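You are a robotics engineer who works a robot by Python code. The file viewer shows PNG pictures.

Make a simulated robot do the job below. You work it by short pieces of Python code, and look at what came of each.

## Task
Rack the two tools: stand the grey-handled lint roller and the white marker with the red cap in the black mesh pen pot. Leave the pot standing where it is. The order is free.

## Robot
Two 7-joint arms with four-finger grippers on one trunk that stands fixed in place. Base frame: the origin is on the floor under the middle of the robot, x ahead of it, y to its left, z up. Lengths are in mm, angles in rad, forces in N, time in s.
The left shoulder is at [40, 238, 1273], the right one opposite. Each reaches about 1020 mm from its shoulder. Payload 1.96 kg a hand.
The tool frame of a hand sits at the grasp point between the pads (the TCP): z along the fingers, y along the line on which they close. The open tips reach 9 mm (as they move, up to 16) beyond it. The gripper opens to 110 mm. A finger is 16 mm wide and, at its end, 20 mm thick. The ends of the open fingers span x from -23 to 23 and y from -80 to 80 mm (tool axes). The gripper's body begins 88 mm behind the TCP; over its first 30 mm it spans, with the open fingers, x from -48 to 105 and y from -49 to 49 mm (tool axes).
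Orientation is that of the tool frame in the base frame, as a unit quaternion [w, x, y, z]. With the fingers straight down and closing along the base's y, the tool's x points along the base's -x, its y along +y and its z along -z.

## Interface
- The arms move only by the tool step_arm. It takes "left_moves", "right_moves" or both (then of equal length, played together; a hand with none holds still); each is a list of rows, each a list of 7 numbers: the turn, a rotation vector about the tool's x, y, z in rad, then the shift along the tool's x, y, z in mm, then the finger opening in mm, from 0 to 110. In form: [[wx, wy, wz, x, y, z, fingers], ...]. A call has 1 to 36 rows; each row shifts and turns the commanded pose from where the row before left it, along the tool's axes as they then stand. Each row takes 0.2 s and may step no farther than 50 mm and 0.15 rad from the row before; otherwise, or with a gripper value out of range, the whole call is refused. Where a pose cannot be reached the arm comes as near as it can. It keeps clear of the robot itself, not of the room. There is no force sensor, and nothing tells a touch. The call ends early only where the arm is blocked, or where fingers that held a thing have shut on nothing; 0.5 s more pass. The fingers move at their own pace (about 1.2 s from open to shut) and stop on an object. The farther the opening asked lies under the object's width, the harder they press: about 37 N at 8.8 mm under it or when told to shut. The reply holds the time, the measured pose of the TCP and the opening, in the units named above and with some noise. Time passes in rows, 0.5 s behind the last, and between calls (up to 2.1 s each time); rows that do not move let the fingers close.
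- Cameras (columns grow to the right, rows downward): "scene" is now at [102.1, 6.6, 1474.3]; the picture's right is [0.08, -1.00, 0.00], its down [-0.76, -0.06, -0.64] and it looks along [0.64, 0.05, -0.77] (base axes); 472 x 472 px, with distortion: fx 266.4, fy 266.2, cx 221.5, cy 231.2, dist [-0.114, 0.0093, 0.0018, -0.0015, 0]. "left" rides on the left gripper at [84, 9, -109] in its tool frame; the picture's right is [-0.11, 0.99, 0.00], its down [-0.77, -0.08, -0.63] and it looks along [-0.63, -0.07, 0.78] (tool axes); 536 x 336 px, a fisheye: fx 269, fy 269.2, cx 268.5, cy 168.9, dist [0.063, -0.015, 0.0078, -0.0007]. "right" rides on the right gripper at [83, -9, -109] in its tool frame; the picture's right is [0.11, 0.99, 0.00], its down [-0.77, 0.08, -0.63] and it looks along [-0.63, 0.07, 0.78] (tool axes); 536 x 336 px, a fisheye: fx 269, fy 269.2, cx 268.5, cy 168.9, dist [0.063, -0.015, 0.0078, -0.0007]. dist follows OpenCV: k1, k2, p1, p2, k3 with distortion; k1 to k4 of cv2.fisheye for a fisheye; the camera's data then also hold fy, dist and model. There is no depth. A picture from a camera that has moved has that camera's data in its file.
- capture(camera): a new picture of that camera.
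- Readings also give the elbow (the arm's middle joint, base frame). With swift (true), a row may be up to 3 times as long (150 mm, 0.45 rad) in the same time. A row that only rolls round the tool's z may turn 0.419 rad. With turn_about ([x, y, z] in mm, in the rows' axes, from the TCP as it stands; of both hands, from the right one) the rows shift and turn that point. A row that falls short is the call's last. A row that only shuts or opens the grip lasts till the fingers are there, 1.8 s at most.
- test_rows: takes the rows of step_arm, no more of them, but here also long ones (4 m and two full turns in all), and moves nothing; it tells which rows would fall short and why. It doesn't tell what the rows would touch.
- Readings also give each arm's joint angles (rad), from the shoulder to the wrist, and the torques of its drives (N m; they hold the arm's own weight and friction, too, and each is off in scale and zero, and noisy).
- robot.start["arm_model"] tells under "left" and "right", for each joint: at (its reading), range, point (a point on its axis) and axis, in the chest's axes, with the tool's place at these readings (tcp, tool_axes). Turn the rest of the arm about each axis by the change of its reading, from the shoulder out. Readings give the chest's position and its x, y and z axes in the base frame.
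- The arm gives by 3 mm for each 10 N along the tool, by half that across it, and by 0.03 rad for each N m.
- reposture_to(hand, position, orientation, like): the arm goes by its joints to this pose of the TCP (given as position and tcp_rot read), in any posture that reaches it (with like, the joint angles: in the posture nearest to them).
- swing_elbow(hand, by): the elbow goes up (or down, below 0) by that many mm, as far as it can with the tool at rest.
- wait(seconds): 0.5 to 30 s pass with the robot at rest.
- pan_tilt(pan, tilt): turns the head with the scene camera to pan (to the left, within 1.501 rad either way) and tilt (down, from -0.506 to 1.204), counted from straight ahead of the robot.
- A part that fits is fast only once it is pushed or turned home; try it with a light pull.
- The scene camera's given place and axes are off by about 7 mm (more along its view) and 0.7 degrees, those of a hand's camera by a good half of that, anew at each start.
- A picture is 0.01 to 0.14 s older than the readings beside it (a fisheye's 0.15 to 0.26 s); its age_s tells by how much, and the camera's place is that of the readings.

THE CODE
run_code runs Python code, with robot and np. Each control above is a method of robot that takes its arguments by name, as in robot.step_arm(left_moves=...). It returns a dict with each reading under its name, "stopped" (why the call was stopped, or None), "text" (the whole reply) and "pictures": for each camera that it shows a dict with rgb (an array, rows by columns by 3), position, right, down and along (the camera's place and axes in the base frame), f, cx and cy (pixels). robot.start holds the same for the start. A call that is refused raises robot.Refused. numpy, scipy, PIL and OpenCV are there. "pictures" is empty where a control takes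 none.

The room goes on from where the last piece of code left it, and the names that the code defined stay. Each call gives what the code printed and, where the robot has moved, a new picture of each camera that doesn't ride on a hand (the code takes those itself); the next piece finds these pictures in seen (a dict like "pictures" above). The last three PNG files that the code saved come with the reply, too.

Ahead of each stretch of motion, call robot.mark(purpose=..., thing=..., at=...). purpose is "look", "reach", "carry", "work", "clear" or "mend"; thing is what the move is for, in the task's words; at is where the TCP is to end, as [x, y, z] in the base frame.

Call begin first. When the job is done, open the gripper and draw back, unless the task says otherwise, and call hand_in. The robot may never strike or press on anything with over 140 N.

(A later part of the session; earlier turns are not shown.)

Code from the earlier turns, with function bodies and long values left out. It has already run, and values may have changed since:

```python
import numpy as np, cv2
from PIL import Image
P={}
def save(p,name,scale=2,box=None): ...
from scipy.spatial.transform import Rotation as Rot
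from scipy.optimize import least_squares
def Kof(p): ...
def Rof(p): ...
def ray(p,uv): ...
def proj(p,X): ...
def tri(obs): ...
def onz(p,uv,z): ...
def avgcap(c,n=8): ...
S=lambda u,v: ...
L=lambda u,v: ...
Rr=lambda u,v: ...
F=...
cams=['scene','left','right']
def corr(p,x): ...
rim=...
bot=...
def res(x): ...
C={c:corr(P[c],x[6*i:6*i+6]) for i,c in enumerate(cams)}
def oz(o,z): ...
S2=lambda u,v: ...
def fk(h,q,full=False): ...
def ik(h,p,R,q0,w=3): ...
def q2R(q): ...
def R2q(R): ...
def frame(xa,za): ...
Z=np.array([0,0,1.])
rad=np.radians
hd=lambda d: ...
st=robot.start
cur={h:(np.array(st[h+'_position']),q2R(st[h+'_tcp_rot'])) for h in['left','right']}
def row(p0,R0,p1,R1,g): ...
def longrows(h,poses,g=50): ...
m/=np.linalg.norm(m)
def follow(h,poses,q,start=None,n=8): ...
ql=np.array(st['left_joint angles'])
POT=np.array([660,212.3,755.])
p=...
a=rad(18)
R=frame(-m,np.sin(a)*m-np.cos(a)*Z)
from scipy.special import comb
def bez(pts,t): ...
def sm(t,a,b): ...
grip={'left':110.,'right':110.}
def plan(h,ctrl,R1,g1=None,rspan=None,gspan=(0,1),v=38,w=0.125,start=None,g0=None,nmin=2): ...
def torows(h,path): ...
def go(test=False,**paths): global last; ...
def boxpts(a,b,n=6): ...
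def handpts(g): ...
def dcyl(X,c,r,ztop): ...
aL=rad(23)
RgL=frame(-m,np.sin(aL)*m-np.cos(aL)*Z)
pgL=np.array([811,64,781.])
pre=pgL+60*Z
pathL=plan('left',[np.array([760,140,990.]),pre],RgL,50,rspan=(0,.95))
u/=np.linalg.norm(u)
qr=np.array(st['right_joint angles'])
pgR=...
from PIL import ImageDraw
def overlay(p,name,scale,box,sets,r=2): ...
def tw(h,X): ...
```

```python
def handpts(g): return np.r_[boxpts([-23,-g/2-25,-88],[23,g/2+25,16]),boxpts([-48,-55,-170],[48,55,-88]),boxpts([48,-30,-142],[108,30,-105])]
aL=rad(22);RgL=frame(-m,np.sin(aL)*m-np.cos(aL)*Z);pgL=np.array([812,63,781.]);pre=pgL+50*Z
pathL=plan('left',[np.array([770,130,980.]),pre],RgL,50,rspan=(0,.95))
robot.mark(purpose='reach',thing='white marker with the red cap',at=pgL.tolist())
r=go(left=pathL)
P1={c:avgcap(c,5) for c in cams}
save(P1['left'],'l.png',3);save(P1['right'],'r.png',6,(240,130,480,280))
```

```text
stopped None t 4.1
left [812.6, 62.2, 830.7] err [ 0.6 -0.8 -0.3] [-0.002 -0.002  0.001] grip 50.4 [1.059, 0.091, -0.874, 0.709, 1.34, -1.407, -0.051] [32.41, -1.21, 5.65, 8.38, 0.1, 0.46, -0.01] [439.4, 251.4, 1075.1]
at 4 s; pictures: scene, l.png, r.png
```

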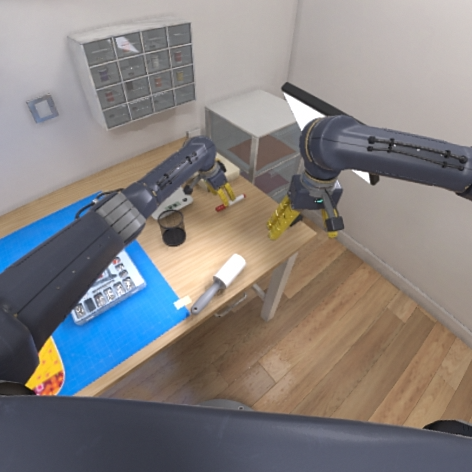

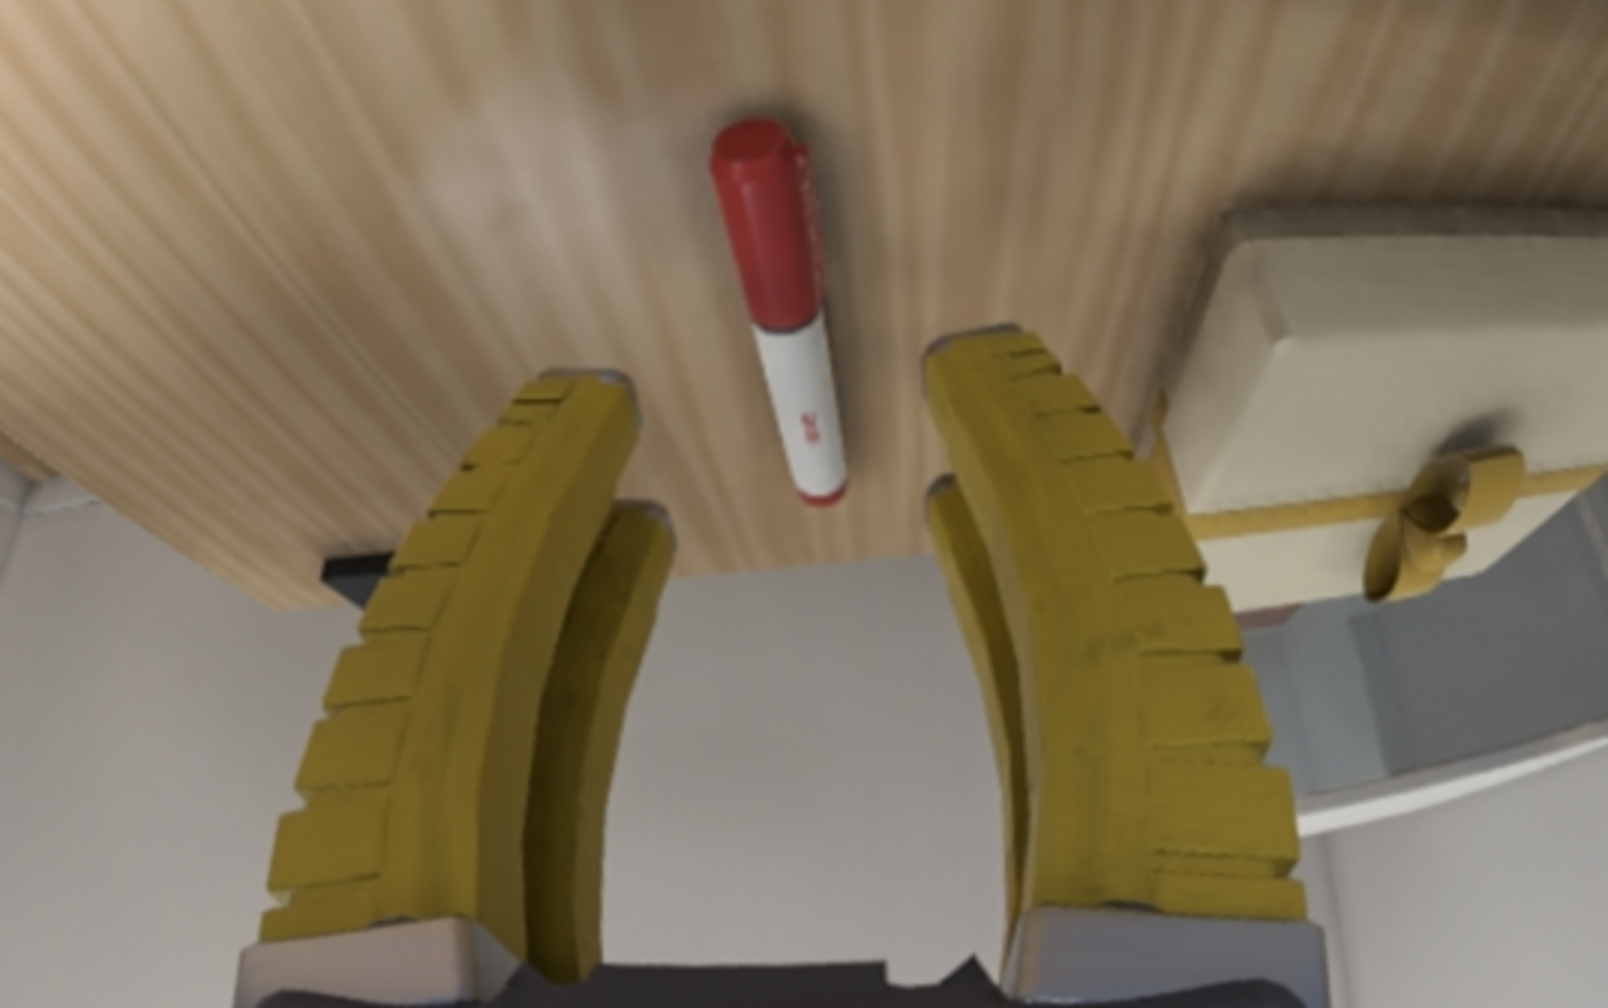

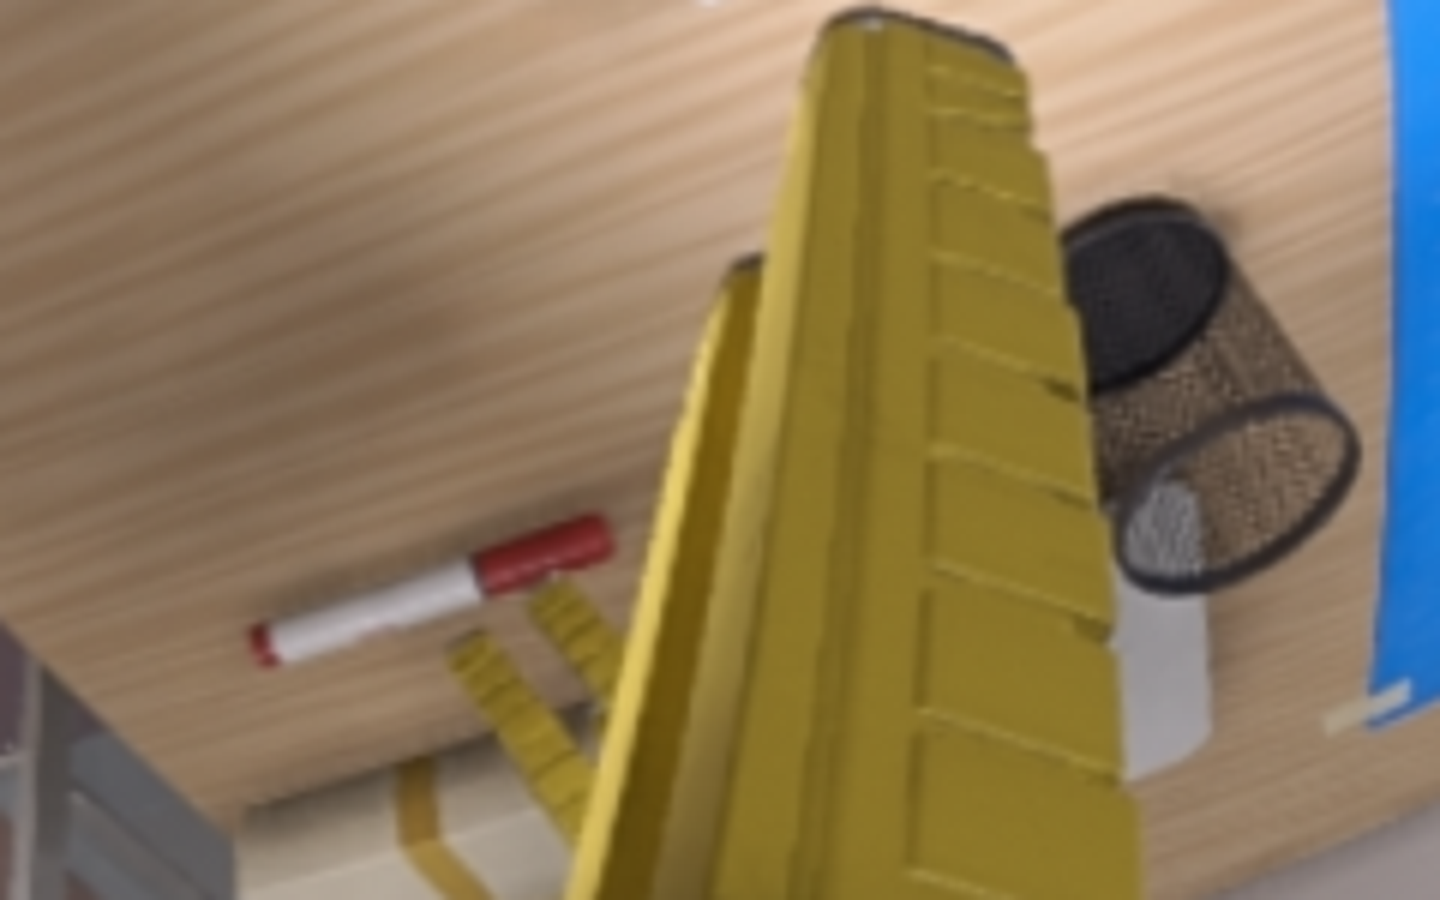

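```python
V={'scene':('scene',P['scene']),'left':('left',P['left']),'right':('right',P['right']),'left1':('left',P1['left'])}
L1=lambda u,v:('left1',np.array(((u+.5)/3-.5,(v+.5)/3-.5)))
R6=lambda u,v:('right',np.array(((u+.5)/6-.5+240,(v+.5)/6-.5+130)))
def corrc(p,x):
    Rc=Rof(p).T;return corr(p,np.r_[Rc@x[:3],Rc@x[3:6]])
F['capend']=([S(931,448),R6(613,531),L1(751,140)],9.5)
F['capjoin']=([S(987,422),L(295,520),R6(477,578),L1(786,312)],9)
F['tail']=([S(1076,378),L(251,577),R6(256,646),L1(822,490)],8.5)
F['corner']=([S(1434,566),Rr(489,462),L1(272,611)],0)
F['clamp2']=([L(32,420),Rr(636,523)],None)
F['bow']=([S(907,222),Rr(966,863),L1(1430,510)],None)
F['ribbon']=([S(971,283),R6(415,842)],None)
for k in['capmid','farcorner','ribbon']:F.pop(k,None)
def BA(extra=None,nx=[]):
    names=list(F)
    X0=np.array([tri([(V[c][1],uv) for c,uv in F[n][0]])[0] for n in names])
    def views(x): return {k:corrc(p,x[6*cams.index(c):6*cams.index(c)+6]) for k,(c,p) in V.items()}
    def res(x):
        r=[];C=views(x)
        for i,c in enumerate(cams):
            k=1 if c=='scene' else .55
            r+=list(x[6*i:6*i+3]/(4.5*k))+list(x[6*i+3:6*i+6]/(0.0075*k))
        h=x[18];cx,cy,zt,rt,rb=x[19:24]
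        X=x[24:24+X0.size].reshape(-1,3)
        for n,Xi in zip(names,X):
            for c,uv in F[n][0]: r+=list((proj(C[c],Xi)[0]-uv)/0.6)
            if F[n][1] is not None: r.append((Xi[2]-h-F[n][1])/1.)
        for c,uv in rim:
            q=onz(C[c],uv,zt); r.append((np.hypot(q[0]-cx,q[1]-cy)-rt)/1.2)
        for c,uv in bot:
            q=onz(C[c],uv,h+3); r.append((np.hypot(q[0]-cx,q[1]-cy)-rb)/3)
        if extra: r+=list(extra(C,x,x[24+X0.size:]))
        return np.array(r)
    sol=least_squares(res,np.r_[np.zeros(18),755,660,213,848,40,40,X0.ravel(),nx],loss='soft_l1',x_scale='jac');x=sol.x
    print(x[:18].reshape(3,6)*[1,1,1,1e3,1e3,1e3],x[18:24]);cov=np.linalg.pinv(sol.jac.T@sol.jac);print(np.sqrt(np.diag(cov))[18:24])
    C=views(x)
    out=dict(zip(names,x[24:24+X0.size].reshape(-1,3)))
    for n in names: print(n,out[n].round(1),[(proj(C[c],out[n])[0]-uv).round(1).tolist() for c,uv in F[n][0]])
    return x,C,out
xcal,C,X=BA()
d=X['tail']-X['capend'];print(np.linalg.norm(d),d/np.linalg.norm(d))
def ontool(p,uv,pose,axis,val):
    o,d=ray(p,uv);o=pose[1].T@(o-pose[0]);d=pose[1].T@d;return o+d*(val-o[axis])/d[axis]
meas=lambda h:(np.array(last[h+'_position']),q2R(last[h+'_tcp_rot']))
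for o in [L1(636,385),L1(922,355),L1(590,369),L1(965,329),L1(540,374),L1(1020,325)]: print(ontool(C['left1'],o[1],meas('left'),0,22))
for o in [L1(674,520),L1(924,492),L1(640,500)]: print(ontool(C['left1'],o[1],meas('left'),0,-8))
def width(p,a,b,Xc):
    o,d1=ray(p,a);o,d2=ray(p,b);return 2*np.sin(np.arccos(d1@d2)/2)*np.linalg.norm(Xc-o)
print('body dia',width(C['left1'],L1(752,330)[1],L1(824,318)[1],X['capjoin']),'cap',width(C['left1'],L1(710,165)[1],L1(795,150)[1],X['capend']+3*m))
overlay(C['left1'],'l.png',6,(160,20,380,200),[(np.array([X['capend'],X['tail'],X['capjoin']]),'lime'),(tw('left',[[sx,sy*25,14] for sx in(23,7,-7,-23) for sy in(-1,1)]),'cyan')],3)
q=corrc(P1['right'],xcal[12:18])
overlay(q,'r.png',12,(275,200,355,270),[(np.array([X['capend'],X['tail'],X['capjoin']]),'lime'),(tw('left',[[sx,sy,14] for sx in(23,7,-7,-23) for sy in(-25,-42)]),'cyan')],3)
```

```text
[[ 3.197  3.526 -0.951 -4.391 -0.003 -4.466]
 [-0.052 -2.614 -0.567  1.924 -1.836  0.867]
 [ 0.976  0.085 -4.87   9.307  1.007  3.16 ]] [754.86  656.039 211.849 849.085  39.525  41.971]
[2.724 1.466 1.599 2.487 0.357 0.766]
hole [388.7  96.6 790. ] [[0.2, 0.4], [0.1, 0.2]]
corner [ 717.  -285.2  755. ] [[-0.2, 0.1], [0.1, -0.4], [0.2, 0.2]]
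tapeA [444.1 129.4 754.9] [[-0.1, -0.1], [-0.0, -0.1]]
tapeB [424.3 114.1 754.7] [[0.3, -0.0], [0.2, 0.0]]
tapeC [396.9 152.3 755.7] [[0.1, -0.3], [0.2, -0.1]]
tapeD [415.5 167.4 755.6] [[0.2, -0.4], [0.2, -0.1]]
tape2 [855.9 550.7 755.6] [[0.8, -1.0], [0.0, -0.2], [0.5, 0.2]]
matc [872.6 570.4 755.7] [[-0.2, -0.1], [-0.2, 0.4], [0.3, -0.5]]
capjoin [825.   41.2 763.8] [[-0.2, -0.2], [-0.8, -0.4], [-0.1, 0.3], [0.1, -0.1]]
tail [882.7 -24.2 763.4] [[-0.4, -0.5], [0.2, -1.1], [-0.4, 0.9], [-0.1, -0.1]]
red [528.  372.2 778.8] [[-0.2, -0.0], [-0.1, 0.0], [-0.1, -0.0]]
btn [824.9 203.5 773.5] [[-0.1, 0.3], [-0.0, 0.2]]
logo [916.8 364.8 771.5] [[0.0, -0.2], [0.0, -0.1]]
bow [1018.6  121.2  802.1] [[0.2, 0.1], [-0.1, -0.4], [0.1, 0.1]]
clamp [ 773.3 -160.8  757.3] [[0.0, -0.0], [-0.0, 0.0]]
clamp2 [ 740.7 -194.   756.7] [[-0.0, 0.2], [0.0, -0.2]]
latch [665.3 492.8 773.9] [[-0.9, 0.1], [-0.2, -0.1], [-0.2, 0.2]]
capend [791.3  79.2 764.3] [[0.2, 0.2], [-0.1, 0.5], [-0.0, -0.1]]
138.01232997988157 [ 0.662 -0.749 -0.006]
[ 22.    -25.858   8.101]
[22.    21.54   8.657]
[ 22.    -35.781  15.903]
[22.    29.924 16.662]
[ 22.    -45.531  16.499]
[22.    39.551 16.687]
[ -8.    -25.764   8.811]
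[-8.    21.395 10.797]
[ -8.    -33.637  15.961]
body dia 17.589115950444764 cap 16.885473243257476
at 4 s; pictures: l.png, r.png
```

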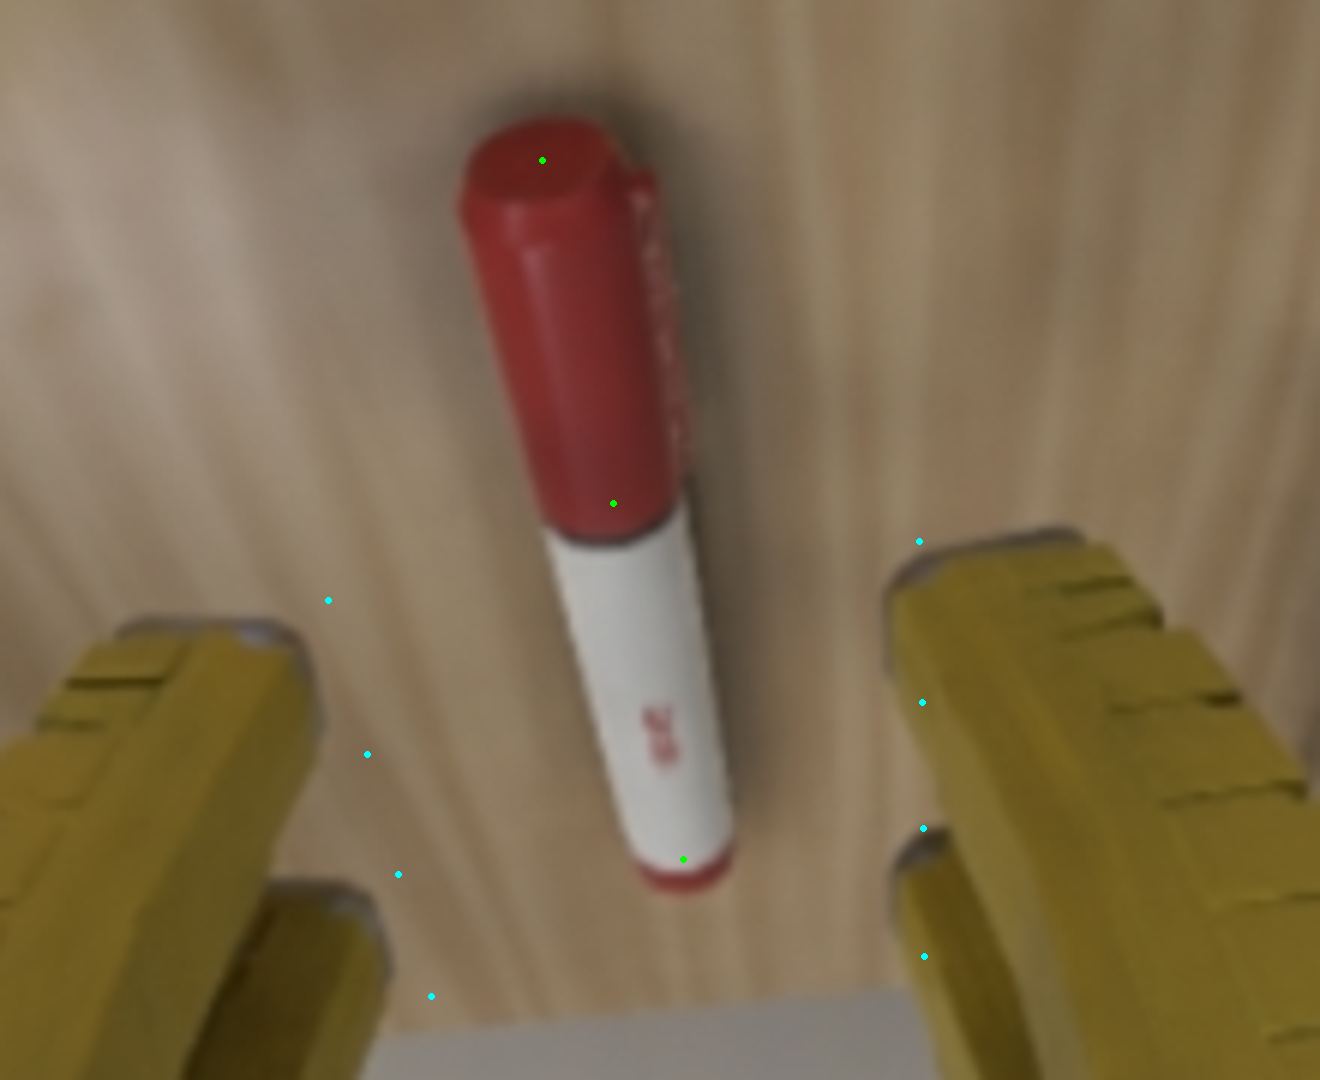

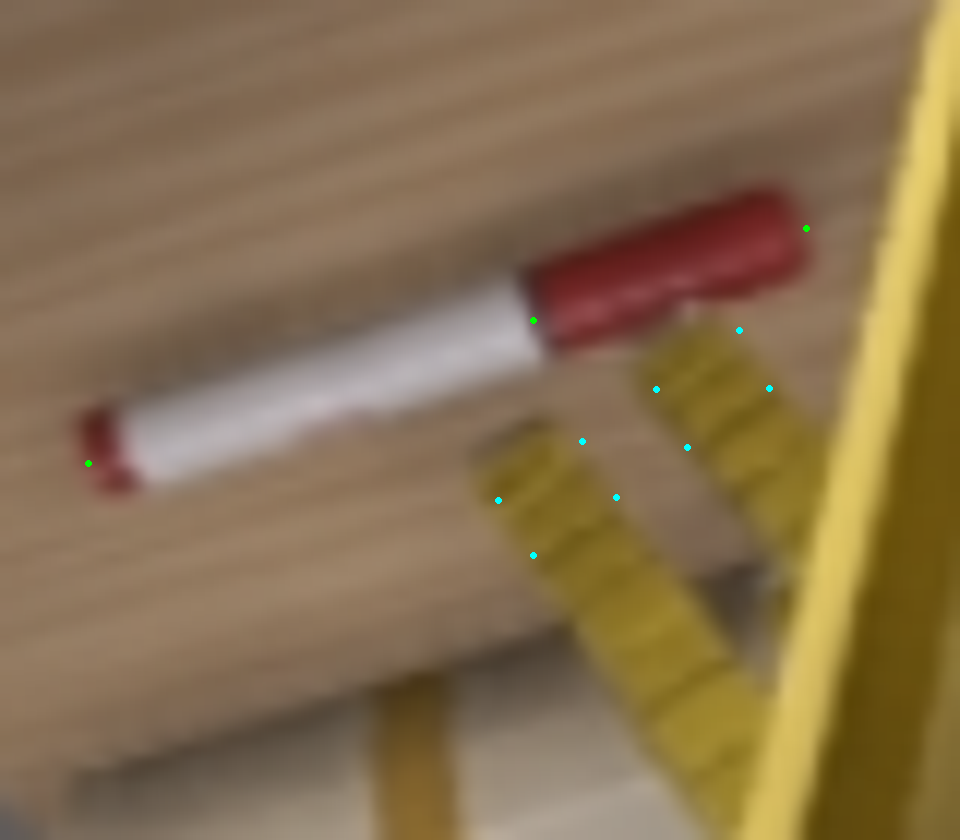

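```python
tips=lambda g:[[sx,sy*(g/2+8),15] for sx in(15,-15) for sy in(-1,1)]
overlay(corrc(P1['scene'],xcal[:6]),'s.png',14,(185,155,255,220),[(tw('left',tips(50)),'cyan'),(tw('left',[84,9,-109]),'red')],3)
overlay(P1['right'],'r.png',12,(275,200,355,270),[(tw('left',[[sx,-29,14.5] for sx in(15,-15)]),'cyan')],3)
for o in [L1(636,385),L1(922,355),L1(590,369),L1(965,329),L1(540,374),L1(1020,325)]: print(ontool(P1['left'],o[1],meas('left'),0,22))
p0L=(np.array(st['left_position']),q2R(st['left_tcp_rot']));p0R=(np.array(st['right_position']),q2R(st['right_tcp_rot']))
print('left start')
for o in [L(435,415),L(1145,345),L(345,432),L(1245,345)]: print(ontool(P['left'],o[1],p0L,0,22))
print('right start')
for o in [Rr(448,330),Rr(1135,398),Rr(355,338),Rr(1226,416)]: print(ontool(P['right'],o[1],p0R,0,22),ontool(C['right'],o[1],p0R,0,22))
print(P['right']['position'],P1['right']['position'],P['right']['along'],P1['right']['along'],last['right_position'])
```

```text
[ 22.    -24.389   1.971]
[22.    21.042  2.622]
[ 22.    -33.869   9.39 ]
[22.    29.091 10.296]
[ 22.    -43.19    9.931]
[22.    38.335 10.346]
left start
[ 22.    -59.952   0.439]
[22.    56.52   0.625]
[ 22.    -77.943  -0.941]
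[22.    73.497 -1.013]
right start
[ 22.    -64.767   6.426] [ 22.    -67.802  11.526]
[22.    53.323  5.006] [22.    58.305  9.321]
[ 22.    -80.457   2.188] [ 22.    -84.585   6.998]
[22.    71.31   3.151] [22.    77.405  7.21 ]
[ 425.3 -168.6 1119.2] [ 425.3 -168.7 1119.2] [ 0.612  0.151 -0.776] [ 0.612  0.151 -0.776] [507.8, -146.5, 1008.6]
at 4 s; pictures: s.png, r.png
```

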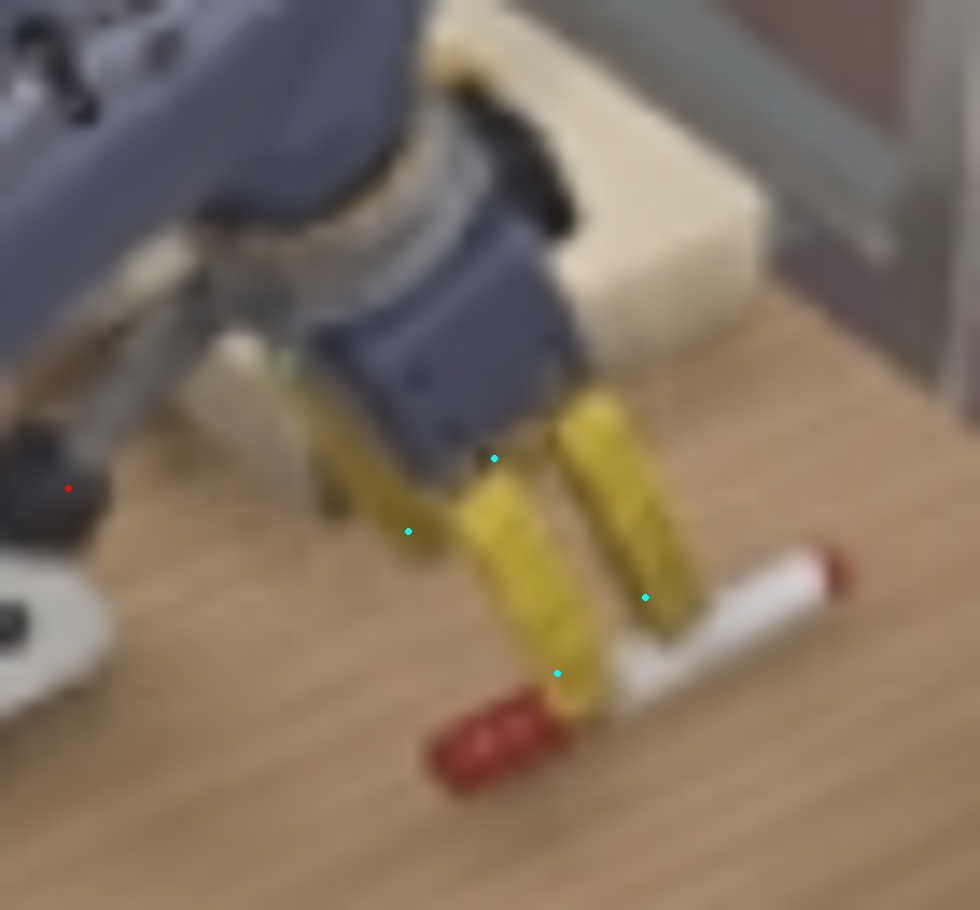

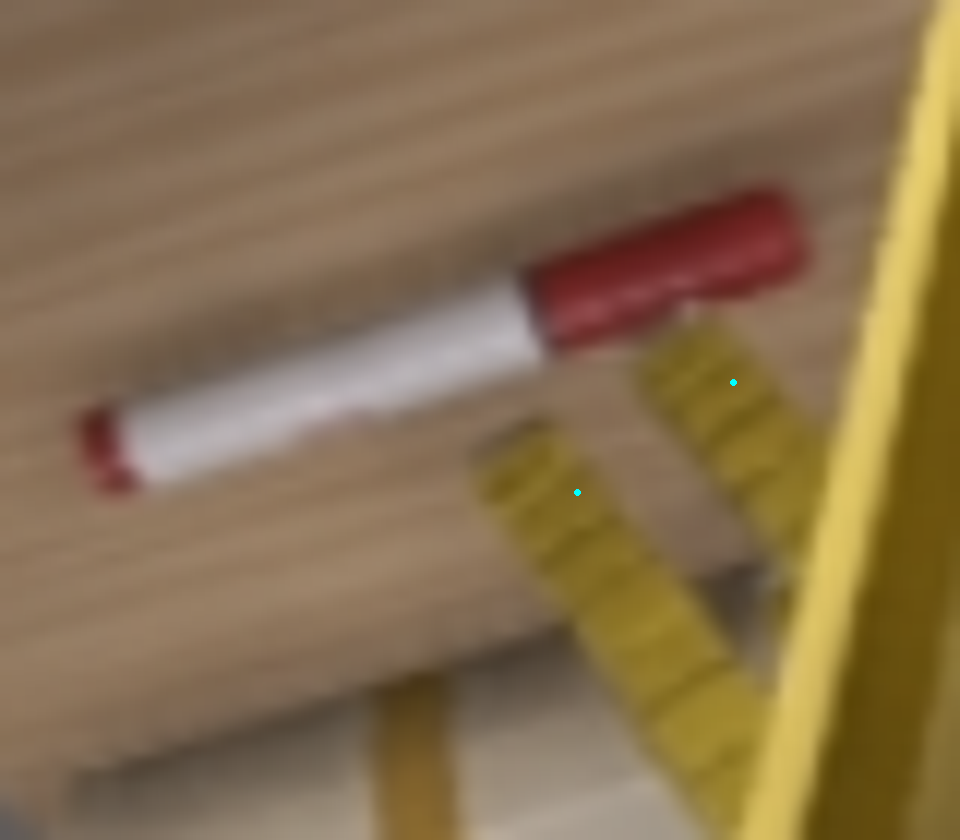

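```python
p1L=meas('left')
T=lambda pose,X:pose[1]@np.array(X,float)+pose[0]
crop=lambda view,box,s:(lambda u,v:(view,np.array(((u+.5)/s-.5+box[0],(v+.5)/s-.5+box[1]))))
R12=crop('right',(275,200),12);S14=crop('scene',(185,155),14);SL=crop('scene',(20,100),9);SR=crop('scene',(255,150),9)
def extra(C,x,e):
    r=[];ya,za,yb,zb,yc,zc,yd,zd=e[:8];dL=e[8:11]
    def add(o,X,s): r.extend((proj(C[o[0]],X)[0]-o[1])/s)
    add(L(435,415),T(p0L,[22,-ya,za]),1.5);add(L(1145,345),T(p0L,[22,ya,za]),1.5);add(L(345,432),T(p0L,[22,-yb,zb]),1.5);add(L(1245,345),T(p0L,[22,yb,zb]),1.5)
    add(Rr(448,330),T(p0R,[22,-ya,za]),1.5);add(Rr(1135,398),T(p0R,[22,ya,za]),1.5);add(Rr(355,338),T(p0R,[22,-yb,zb]),1.5);add(Rr(1226,416),T(p0R,[22,yb,zb]),1.5)
    add(L1(590,369),T(p1L,[22,-yc,zc]),2);add(L1(965,329),T(p1L,[22,yc,zc]),2);add(L1(540,374),T(p1L,[22,-yd,zd]),1.5);add(L1(1020,325),T(p1L,[22,yd,zd]),1.5)
    r+=[(yb-78.5)/1.5,(za-7)/2,(zc-14)/2]+list(dL/1.5)
    add(R12(668,322),T(p1L,[15,-44,15])+dL,.7);add(R12(505,432),T(p1L,[-15,-44,15])+dL,.7)
    add(S14(582,714),T(p1L,[15,-44,15])+dL,.7);add(S14(686,630),T(p1L,[-15,-44,15])+dL,.7)
    add(SL(803,828),T(p0L,[22,-69,7]),1.2);add(SL(322,857),T(p0L,[22,69,7]),1.2)
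    add(SR(160,808),T(p0R,[22,69,7]),1.2);add(SR(700,790),T(p0R,[22,-69,7]),1.2)
    return r
e0=[60,7,78,5,32,14,42,14,0,0,0]
xcal,C,X=BA(extra,e0);print(xcal[-11:]);print(np.round(extra(C,xcal,xcal[-11:]),1))
d=X['tail']-X['capend'];print(np.linalg.norm(d),d/np.linalg.norm(d))
```

```text
[[ 1.593  3.896 -0.269 -1.428 -1.741 -5.713]
 [ 2.524 -2.183 -2.766 -0.843 -0.927 -0.139]
 [ 4.902  2.079 -5.162  6.781  0.451  1.181]] [757.854 655.998 214.736 851.663  39.508  41.876]
[1.281 0.973 0.734 1.327 0.329 0.748]
hole [389.8  99.1 792.6] [[0.2, 0.3], [0.0, 0.2]]
corner [ 718.6 -281.   757.9] [[-0.2, -0.1], [-0.0, -0.2], [0.1, 0.1]]
tapeA [445.  131.8 757.8] [[-0.0, -0.2], [0.0, -0.1]]
tapeB [425.3 116.5 757.6] [[0.3, -0.1], [0.2, -0.0]]
tapeC [398.  154.4 758.6] [[0.2, -0.4], [0.2, -0.1]]
tapeD [416.5 169.5 758.6] [[0.2, -0.5], [0.2, -0.1]]
tape2 [855.6 553.7 758.5] [[0.7, -1.0], [0.0, -0.3], [0.6, 0.3]]
matc [872.4 573.5 758.7] [[-0.2, -0.1], [-0.2, 0.4], [0.3, -0.4]]
capjoin [825.6  44.8 766.9] [[-0.2, -0.2], [-0.6, -0.2], [-0.2, 0.3], [0.1, -0.2]]
tail [883.2 -20.3 766.5] [[-0.4, -0.5], [0.4, -1.1], [-0.5, 0.9], [-0.1, -0.1]]
red [528.2 374.7 780.9] [[-0.3, 0.1], [-0.1, 0.2], [0.0, -0.1]]
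btn [824.9 206.7 776.7] [[-0.1, 0.3], [-0.0, 0.1]]
logo [916.7 368.  774.7] [[0.0, -0.2], [0.0, -0.1]]
bow [1017.3  124.5  805.1] [[0.2, 0.3], [-0.2, -0.8], [0.2, 0.2]]
clamp [ 773.5 -156.6  760.9] [[-0.0, 0.0], [0.0, -0.0]]
clamp2 [ 741.1 -189.8  760.3] [[-0.0, 0.3], [0.1, -0.2]]
latch [665.3 495.8 776. ] [[-1.0, 0.1], [-0.2, -0.0], [-0.2, 0.2]]
capend [792.1  82.6 767.4] [[0.2, 0.1], [-0.3, 0.6], [-0.0, -0.1]]
[61.644  5.952 79.329  3.243 32.981 14.503 42.762 15.145 -0.772  0.843 -0.801]
[-0.6 -0.5 -0.3 -0.4  0.1  0.2  0.1  0.2  0.6  0.8  0.5 -0.2 -0.  -0.3 -0.4  0.1  0.3 -0.1  0.3  0.4  0.4 -0.1  0.4  0.2  0.6 -0.5  0.3 -0.5  0.6 -0.5 -0.4
  0.3  0.3  0.4  1.5 -0.3 -0.   0.4 -0.6  0.2  0.1 -0.   0.7  0.6 -0.7  0.2]
137.4774757228435 [ 0.663 -0.749 -0.007]
at 4 s; pictures: none, as the robot has not moved
```

```python
H=xcal[18];POT=np.array([xcal[19],xcal[20],H])
m=d.copy();m[2]=0;m/=np.linalg.norm(m)
aL=rad(21.5);RgL=frame(-m,np.sin(aL)*m-np.cos(aL)*Z);pgL=X['capend']+29*m;pgL[2]=781.3
pa=plan('left',[pgL],RgL,38,v=22)
pa+=[(pgL,RgL,38),(pgL,RgL,12.5)]
go(test=True,left=pa)
robot.mark(purpose='reach',thing='white marker with the red cap',at=pgL.round(1).tolist())
r=go(left=pa)
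P2={c:avgcap(c,4) for c in cams};p2L=meas('left')
save(P2['left'],'l.png',3);save(P2['right'],'r.png',12,(275,200,355,270));save(P2['scene'],'s.png',10,(150,160,260,255))
```

```text
7 rows: every row is in reach
stopped None t 7.1
left [812.4, 59.2, 781.3] err [ 1.07  -1.691  0.   ] [-0.003  0.001  0.   ] grip 19.1 [1.058, 0.019, -0.871, 0.501, 1.299, -1.274, -0.194] [30.67, -1.94, 3.69, 7.79, 0.22, 0.3, -0.05] [433.7, 222.6, 1074.9]
at 7 s; pictures: scene, l.png, r.png, s.png
```

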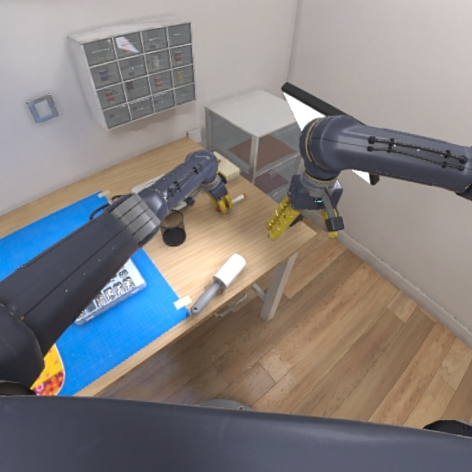

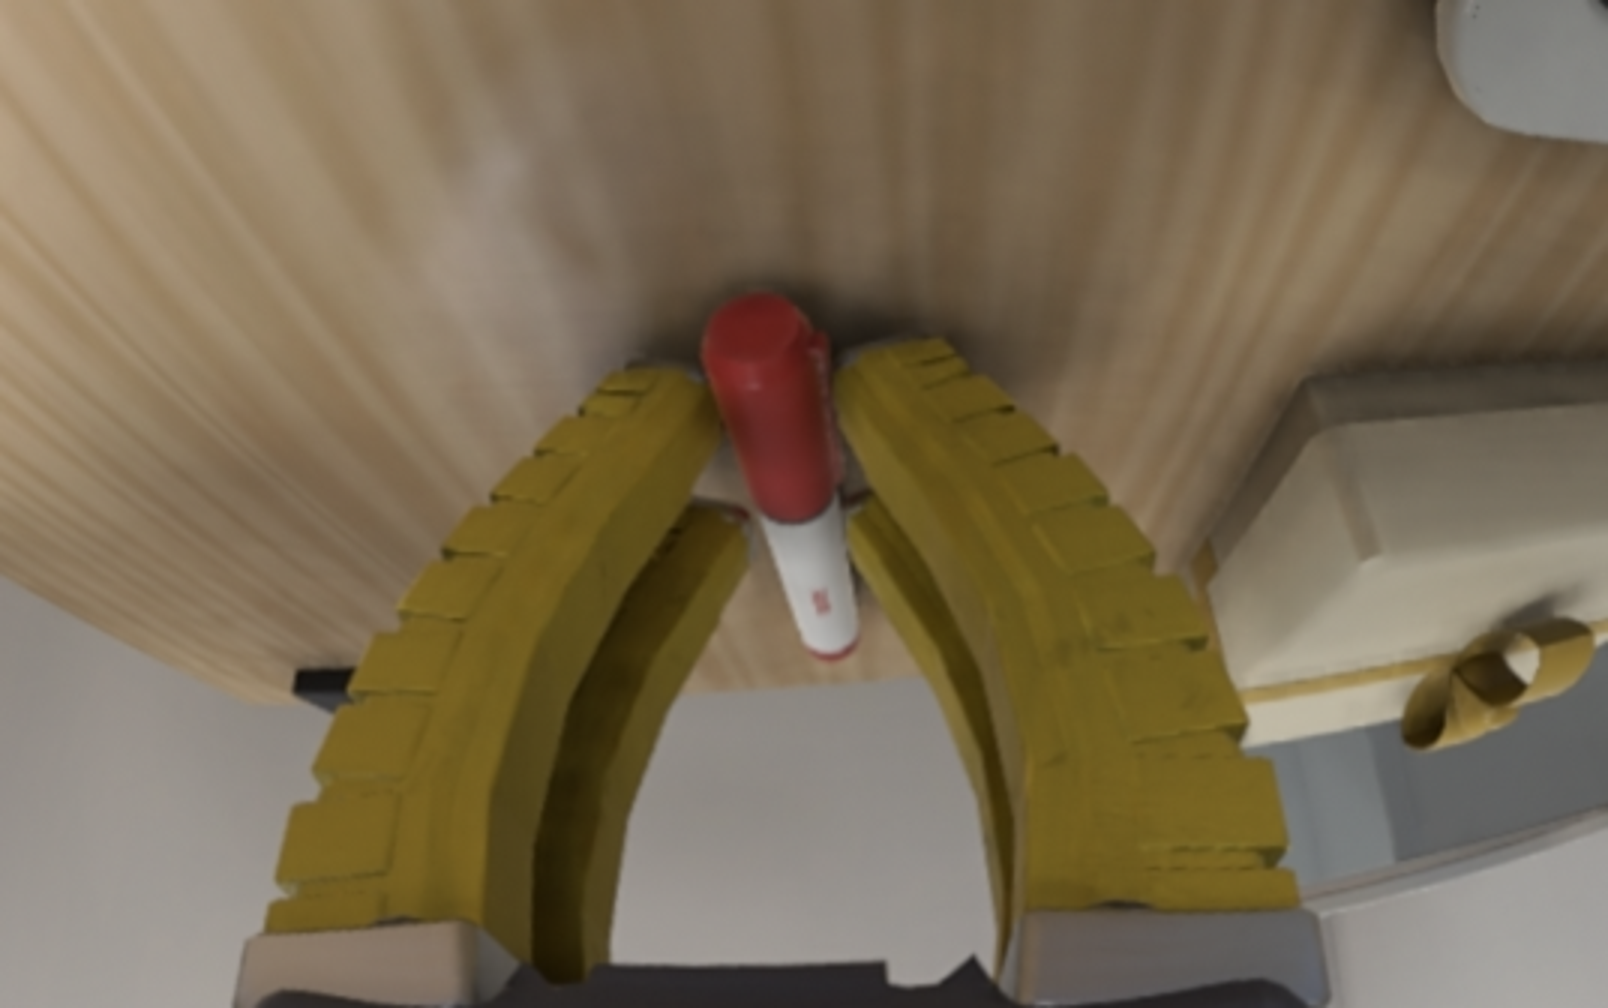

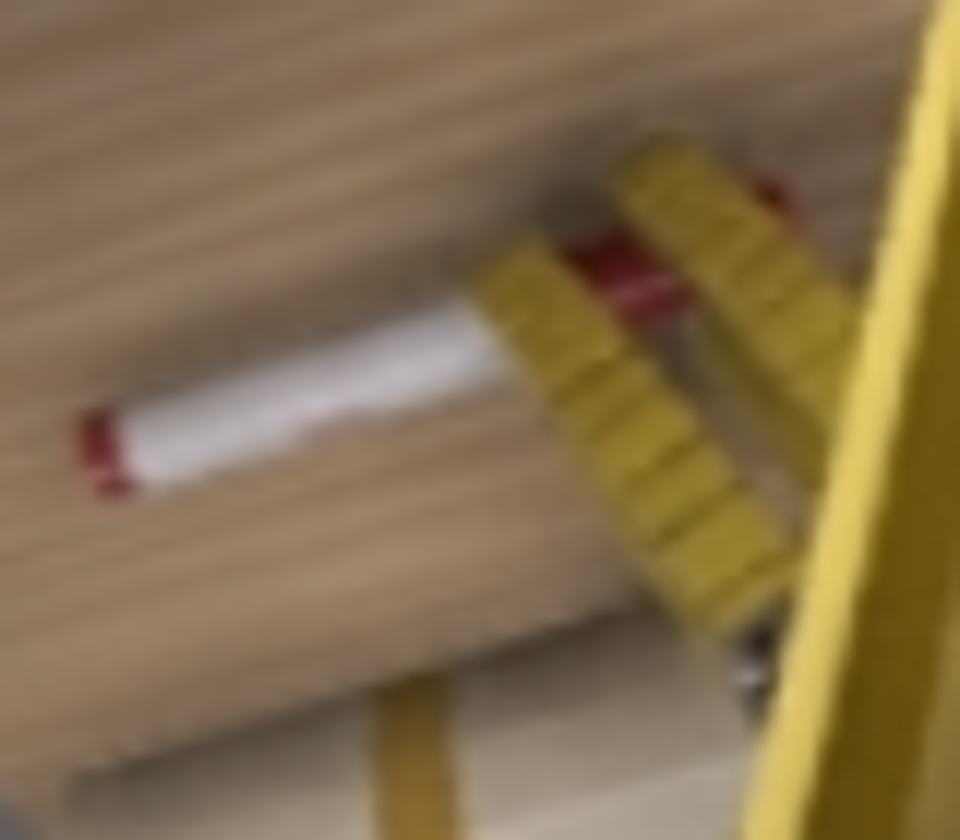

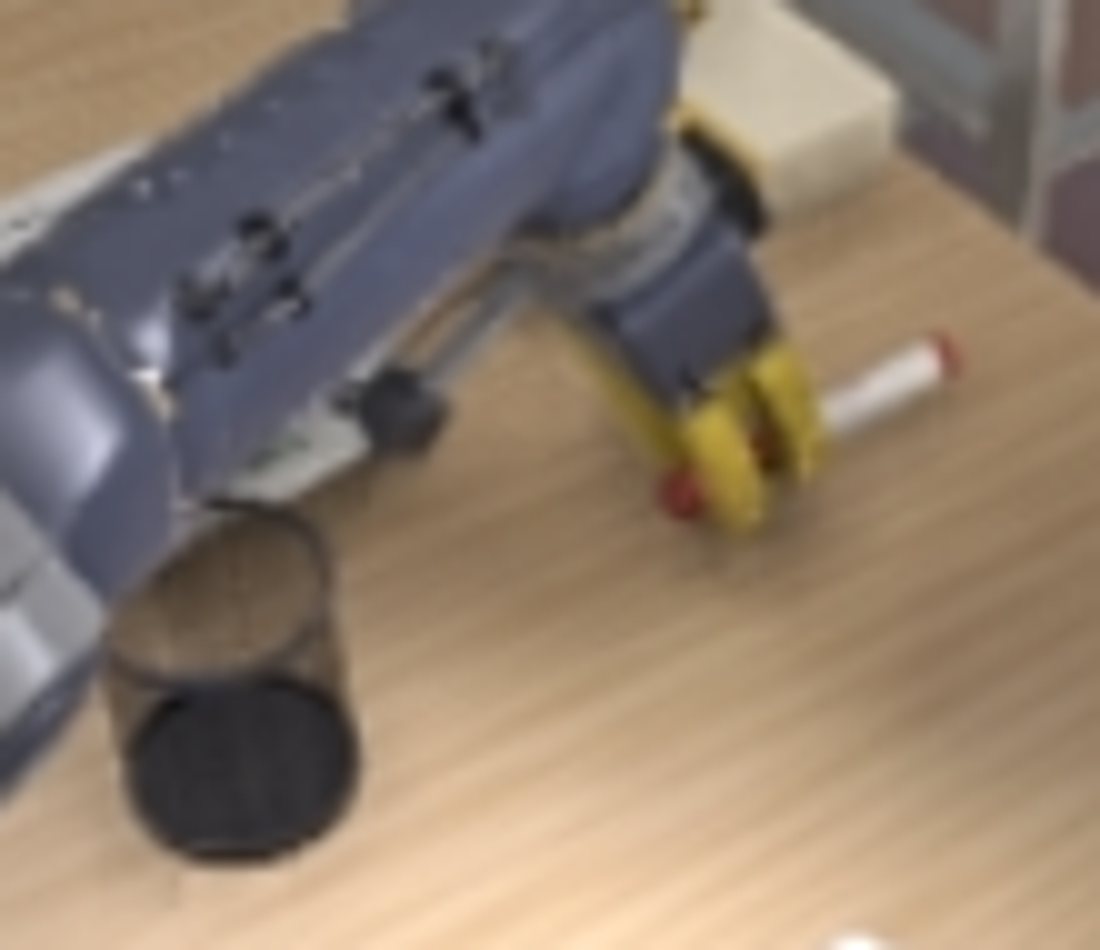

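```python
R8=crop('right',(325,10),8);S12=crop('scene',(180,245),12);L5=crop('left',(0,0),5)
sil=[R8(104,745),R8(320,570),R8(530,402),R8(262,966),R8(490,803),R8(719,637),S12(420,370),S12(530,240),S12(643,108),S12(565,512),S12(680,372),S12(792,230),L5(95,35),L5(76,165),L5(61,295),L5(254,50),L5(228,180),L5(206,305)]
def rayline(o,d,a,b):
    ax=(b-a)/np.linalg.norm(b-a);n=np.cross(d,ax);n/=np.linalg.norm(n)
    ts=np.linalg.lstsq(np.c_[d,-ax],a-o,rcond=None)[0]
    return (o-a)@n,ts[1]
def f(y):
    a=np.array([480,y[0],y[1]]);b=np.array([570,y[2],y[1]])
    return [abs(rayline(*ray(C[c],uv),a,b)[0])-y[3] for c,uv in sil]
s=least_squares(f,[44,783,-10,25]);print(s.x,s.fun.round(1))
A=np.array([480,s.x[0],s.x[1]]);B=np.array([570,s.x[2],s.x[1]]);u=(B-A)/np.linalg.norm(B-A);print(u)
for o in [R8(104,745),R8(262,966),R8(540,397),R8(719,637),R8(120,803),R8(203,922),R8(620,432),R8(706,565),R8(720,378),R8(790,482),R8(830,272),R8(910,407),R8(920,203),R8(1000,352),R8(1030,130),R8(1100,275),R8(1155,125),S12(155,815),S12(240,625),S12(355,690),S12(385,480),S12(462,545)]:
    print(o[0],np.round(rayline(*ray(C[o[0]],o[1]),A,B),1))
print('hole',(X['hole']-A)@u,(X['hole']-A)@np.cross(Z,u),X['hole'][2]-A[2])
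headL=-15;RfL=frame(Z,np.cos(aL)*hd(headL)-np.sin(aL)*Z)
def camat(view,pose0,pose):
    q=dict(view);Rd=pose[1]@pose0[1].T;q['position']=pose[0]+Rd@(view['position']-pose0[0])
    for k in['right','down','along']:q[k]=Rd@view[k]
    return q
circ=lambda c,r,z,n=36:np.array([[c[0]+r*np.cos(t),c[1]+r*np.sin(t),z] for t in np.linspace(0,2*np.pi,n,endpoint=False)])
wait=np.array([575,385,985.])
q=camat(corrc(P2['left'],xcal[6:12]),p2L,(wait,RfL))
overlay(q,'l.png',2,(0,0,536,336),[(circ(POT,41,852),'cyan'),(circ(POT,41,758),'lime'),(circ(POT,25,880),'white'),(circ(POT,25,980),'white')])
```

```text
[ 42.089 782.752 -13.278  25.394] [-1.  -0.1  0.5 -0.6  0.1  0.7 -1.3 -0.7 -0.3 -0.4 -0.1 -0.7  0.2  0.4  1.3  0.9  1.   0.2]
[ 0.852 -0.524  0.   ]
right [ 24.4 100.3]
right [-24.8 101.6]
right [25.5  0.6]
right [-26.1   1. ]
right [ 14.3 104.6]
right [-12.  105.6]
right [12.3 -7. ]
right [-14.9  -4.9]
right [  9.2 -27.2]
right [-12.2 -25.9]
right [ 12.2 -54.8]
right [-14.4 -51.5]
right [ 12.1 -75.9]
right [-16.3 -70.9]
right [  10.6 -101.1]
right [-16.3 -94.8]
right [  -1.7 -121.2]
scene [  -3.  -117.3]
scene [-16.6 -71. ]
scene [ 13.5 -64.5]
scene [-13.1 -20.3]
scene [ 11.  -19.9]
hole -106.74882838054445 1.3129367492767499 9.822910147571747
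at 7 s; pictures: l.png
```

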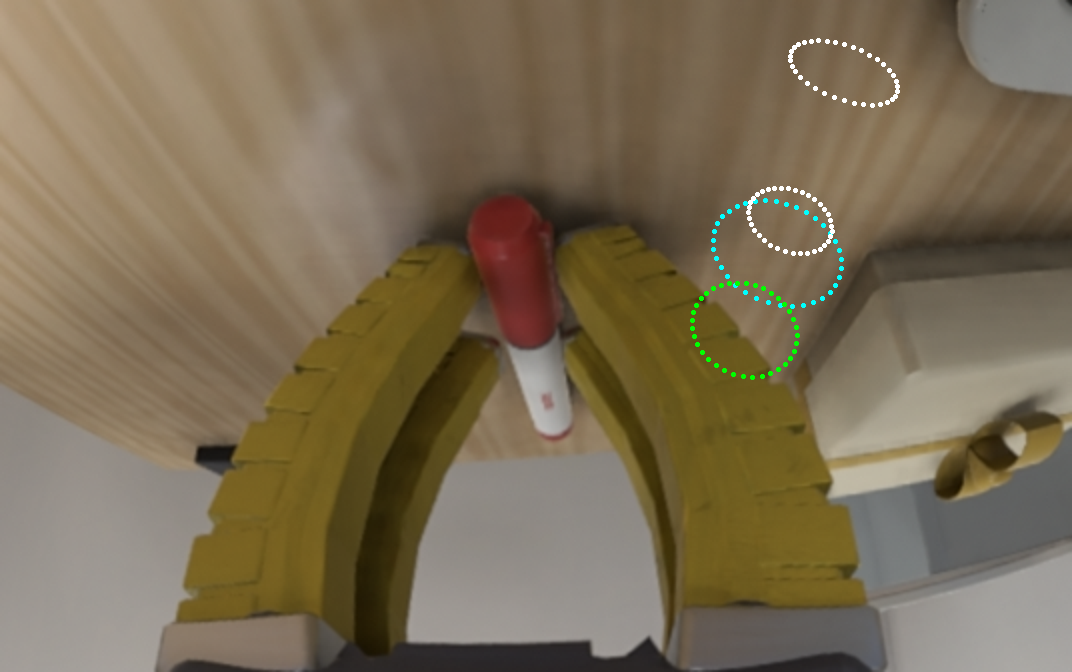

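```python
cur['left']=meas('left');cur['right']=meas('right')
mk_tool=(np.linspace(X['capend'],X['tail'],10)-p2L[0])@p2L[1]
p=cur['left'][0]
pathL=plan('left',[p+170*Z-10*m,np.array([690,260,1040.]),wait],RfL,rspan=(.12,1),w=.135)
RgR=frame(-u,-Z);pgR=A-70*u;preR=pgR+60*Z
pathR=plan('right',[np.array([440,45,970.]),preR],RgR,62,rspan=(0,.95))
print(len(pathL),len(pathR))
lead=len(pathL)-len(pathR)+2
pathR2=[(cur['right'][0],cur['right'][1],110.)]*lead+pathR
def segd(a,b,c,d):
    t=np.linspace(0,1,15)[:,None];return np.linalg.norm((a+(b-a)*t)[:,None]-(c+(d-c)*t)[None],axis=2).min()
def armd(ql,qr):
    out=[]
    for h,q in(('left',ql),('right',qr)):
        Tt,Rt,pts=fk(h,q,True);out.append([(pts[1],pts[3]),(pts[3],pts[5]),(pts[5],Tt),(pts[5],Tt+Rt@[95,0,-120])])
    return min(segd(*a,*b) for a in out[0] for b in out[1])
ql=np.array(last['left_joint angles']);qr=np.array(last['right_joint angles'])
for i in range(len(pathR2)):
    p,R,g=pathL[min(i,len(pathL)-1)];ql,e=ik('left',p,R,ql);qr,e2=ik('right',*pathR2[i][:2],qr)
    print(i,p.round(),'hand-pot',round(dcyl(handpts(20)@R.T+p,POT,42,854)),'marker-pot',round(dcyl(mk_tool@R.T+p,POT,42,854)),'arms',round(armd(ql,qr)),'wrist',fk('left',ql,True)[2][5].round(),ql.round(2))
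go(test=True,left=pathL,right=pathR2)
```

```text
26 12
0 [812.  60. 794.] hand-pot 35 marker-pot 147 arms 334 wrist [ 757.  123. 1006.] [ 1.06  0.04 -0.87  0.55  1.3  -1.31 -0.15]
1 [809.  64. 819.] hand-pot 40 marker-pot 142 arms 344 wrist [ 754.  127. 1030.] [ 1.05  0.08 -0.87  0.68  1.32 -1.39 -0.05]
2 [802.  75. 854.] hand-pot 62 marker-pot 129 arms 357 wrist [ 746.  137. 1066.] [ 1.05  0.15 -0.87  0.85  1.36 -1.51  0.06]
3 [793.  90. 883.] hand-pot 88 marker-pot 114 arms 362 wrist [ 733.  143. 1096.] [ 1.05  0.21 -0.9   1.    1.38 -1.61  0.11]
4 [784. 103. 903.] hand-pot 106 marker-pot 105 arms 359 wrist [ 718.  145. 1117.] [ 1.06  0.26 -0.92  1.12  1.38 -1.68  0.1 ]
5 [776. 116. 918.] hand-pot 93 marker-pot 102 arms 352 wrist [ 703.  147. 1132.] [ 1.06  0.3  -0.95  1.22  1.37 -1.73  0.07]
6 [768. 127. 930.] hand-pot 84 marker-pot 102 arms 345 wrist [ 687.  148. 1142.] [ 1.06  0.34 -0.97  1.31  1.36 -1.76  0.03]
7 [761. 139. 940.] hand-pot 78 marker-pot 104 arms 339 wrist [ 670.  151. 1149.] [ 1.06  0.38 -1.    1.39  1.33 -1.79 -0.01]
8 [753. 150. 949.] hand-pot 77 marker-pot 109 arms 334 wrist [ 653.  154. 1154.] [ 1.06  0.42 -1.02  1.47  1.3  -1.81 -0.07]
9 [745. 162. 957.] hand-pot 79 marker-pot 113 arms 330 wrist [ 635.  158. 1157.] [ 1.06  0.45 -1.05  1.55  1.26 -1.82 -0.14]
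10 [738. 173. 965.] hand-pot 84 marker-pot 113 arms 329 wrist [ 617.  164. 1157.] [ 1.06  0.49 -1.07  1.62  1.22 -1.82 -0.21]
11 [730. 184. 971.] hand-pot 84 marker-pot 107 arms 331 wrist [ 599.  172. 1157.] [ 1.05  0.54 -1.09  1.69  1.17 -1.81 -0.29]
12 [722. 196. 977.] hand-pot 85 marker-pot 98 arms 335 wrist [ 580.  181. 1154.] [ 1.05  0.58 -1.11  1.76  1.12 -1.79 -0.38]
13 [714. 207. 982.] hand-pot 88 marker-pot 84 arms 343 wrist [ 562.  192. 1151.] [ 1.04  0.63 -1.14  1.82  1.05 -1.75 -0.48]
14 [706. 219. 986.] hand-pot 91 marker-pot 68 arms 353 wrist [ 544.  205. 1146.] [ 1.04  0.68 -1.16  1.88  0.98 -1.7  -0.58]
15 [697. 231. 990.] hand-pot 95 marker-pot 56 arms 367 wrist [ 526.  220. 1141.] [ 1.03  0.73 -1.19  1.94  0.91 -1.64 -0.68]
16 [688. 244. 994.] hand-pot 99 marker-pot 50 arms 372 wrist [ 509.  237. 1134.] [ 1.02  0.79 -1.21  1.99  0.83 -1.57 -0.79]
17 [679. 257. 997.] hand-pot 104 marker-pot 48 arms 370 wrist [ 492.  255. 1128.] [ 1.02  0.85 -1.24  2.04  0.75 -1.48 -0.89]
18 [668. 271. 999.] hand-pot 111 marker-pot 46 arms 359 wrist [ 476.  276. 1120.] [ 1.01  0.91 -1.27  2.08  0.65 -1.38 -1.  ]
19 [ 657.  286. 1001.] hand-pot 120 marker-pot 45 arms 351 wrist [ 460.  299. 1113.] [ 1.    0.98 -1.3   2.11  0.56 -1.27 -1.11]
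20 [ 645.  302. 1001.] hand-pot 126 marker-pot 47 arms 347 wrist [ 444.  325. 1105.] [ 0.99  1.05 -1.33  2.13  0.45 -1.15 -1.22]
21 [ 631.  319. 1001.] hand-pot 128 marker-pot 62 arms 344 wrist [ 427.  353. 1097.] [ 0.97  1.13 -1.36  2.15  0.34 -1.01 -1.31]
22 [614. 340. 998.] hand-pot 132 marker-pot 85 arms 343 wrist [ 409.  384. 1088.] [ 0.95  1.21 -1.38  2.16  0.2  -0.87 -1.39]
23 [596. 362. 993.] hand-pot 142 marker-pot 112 arms 339 wrist [ 391.  413. 1079.] [ 0.91  1.28 -1.39  2.16  0.06 -0.74 -1.41]
24 [582. 377. 988.] hand-pot 151 marker-pot 130 arms 330 wrist [ 377.  432. 1072.] [ 0.87  1.33 -1.38  2.16 -0.03 -0.68 -1.39]
25 [575. 385. 985.] hand-pot 156 marker-pot 139 arms 322 wrist [ 370.  440. 1069.] [ 0.85  1.35 -1.38  2.16 -0.08 -0.65 -1.37]
26 [575. 385. 985.] hand-pot 156 marker-pot 139 arms 319 wrist [ 370.  440. 1069.] [ 0.85  1.35 -1.38  2.16 -0.08 -0.65 -1.37]
27 [575. 385. 985.] hand-pot 156 marker-pot 139 arms 318 wrist [ 370.  440. 1069.] [ 0.85  1.35 -1.38  2.16 -0.08 -0.65 -1.37]
28 rows: every row is in reach
at 7 s; pictures: scene
```

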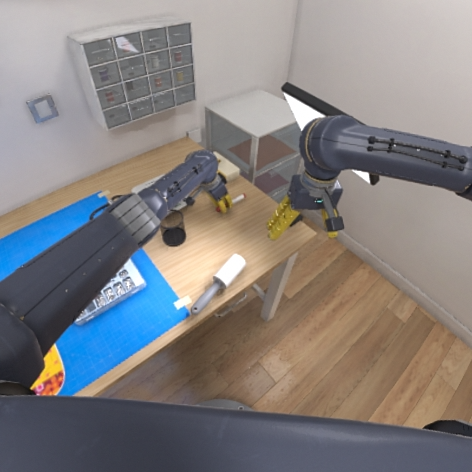

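```python
robot.mark(purpose='carry',thing='white marker with the red cap',at=wait.tolist())
r=go(left=pathL)
if r['stopped'] is None and r['left_grip_width']>15:
    cur['right']=meas('right')
    pathR=plan('right',[np.array([440,45,970.]),preR],RgR,62,rspan=(0,.95))
    robot.mark(purpose='reach',thing='grey-handled lint roller',at=pgR.round(1).tolist())
    r=go(right=pathR)
P3={c:avgcap(c,5) for c in cams};p3L=meas('left');p3R=meas('right')
save(P3['left'],'l.png',3);save(P3['right'],'r.png',3);save(P3['scene'],'s.png',5,(0,120,300,360))
```

```text
stopped None t 12.8
left [574.1, 385.4, 984.9] err [-0.9  0.4 -0.1] [0.001 0.002 0.   ] grip 13.1 [0.815, 1.356, -1.339, 2.161, -0.07, -0.649, -1.384] [11.97, 14.4, 11.6, 4.77, -0.66, -0.44, -0.11] [135.1, 663.9, 1189.5]
at 13 s; pictures: scene, l.png, r.png, s.png
```

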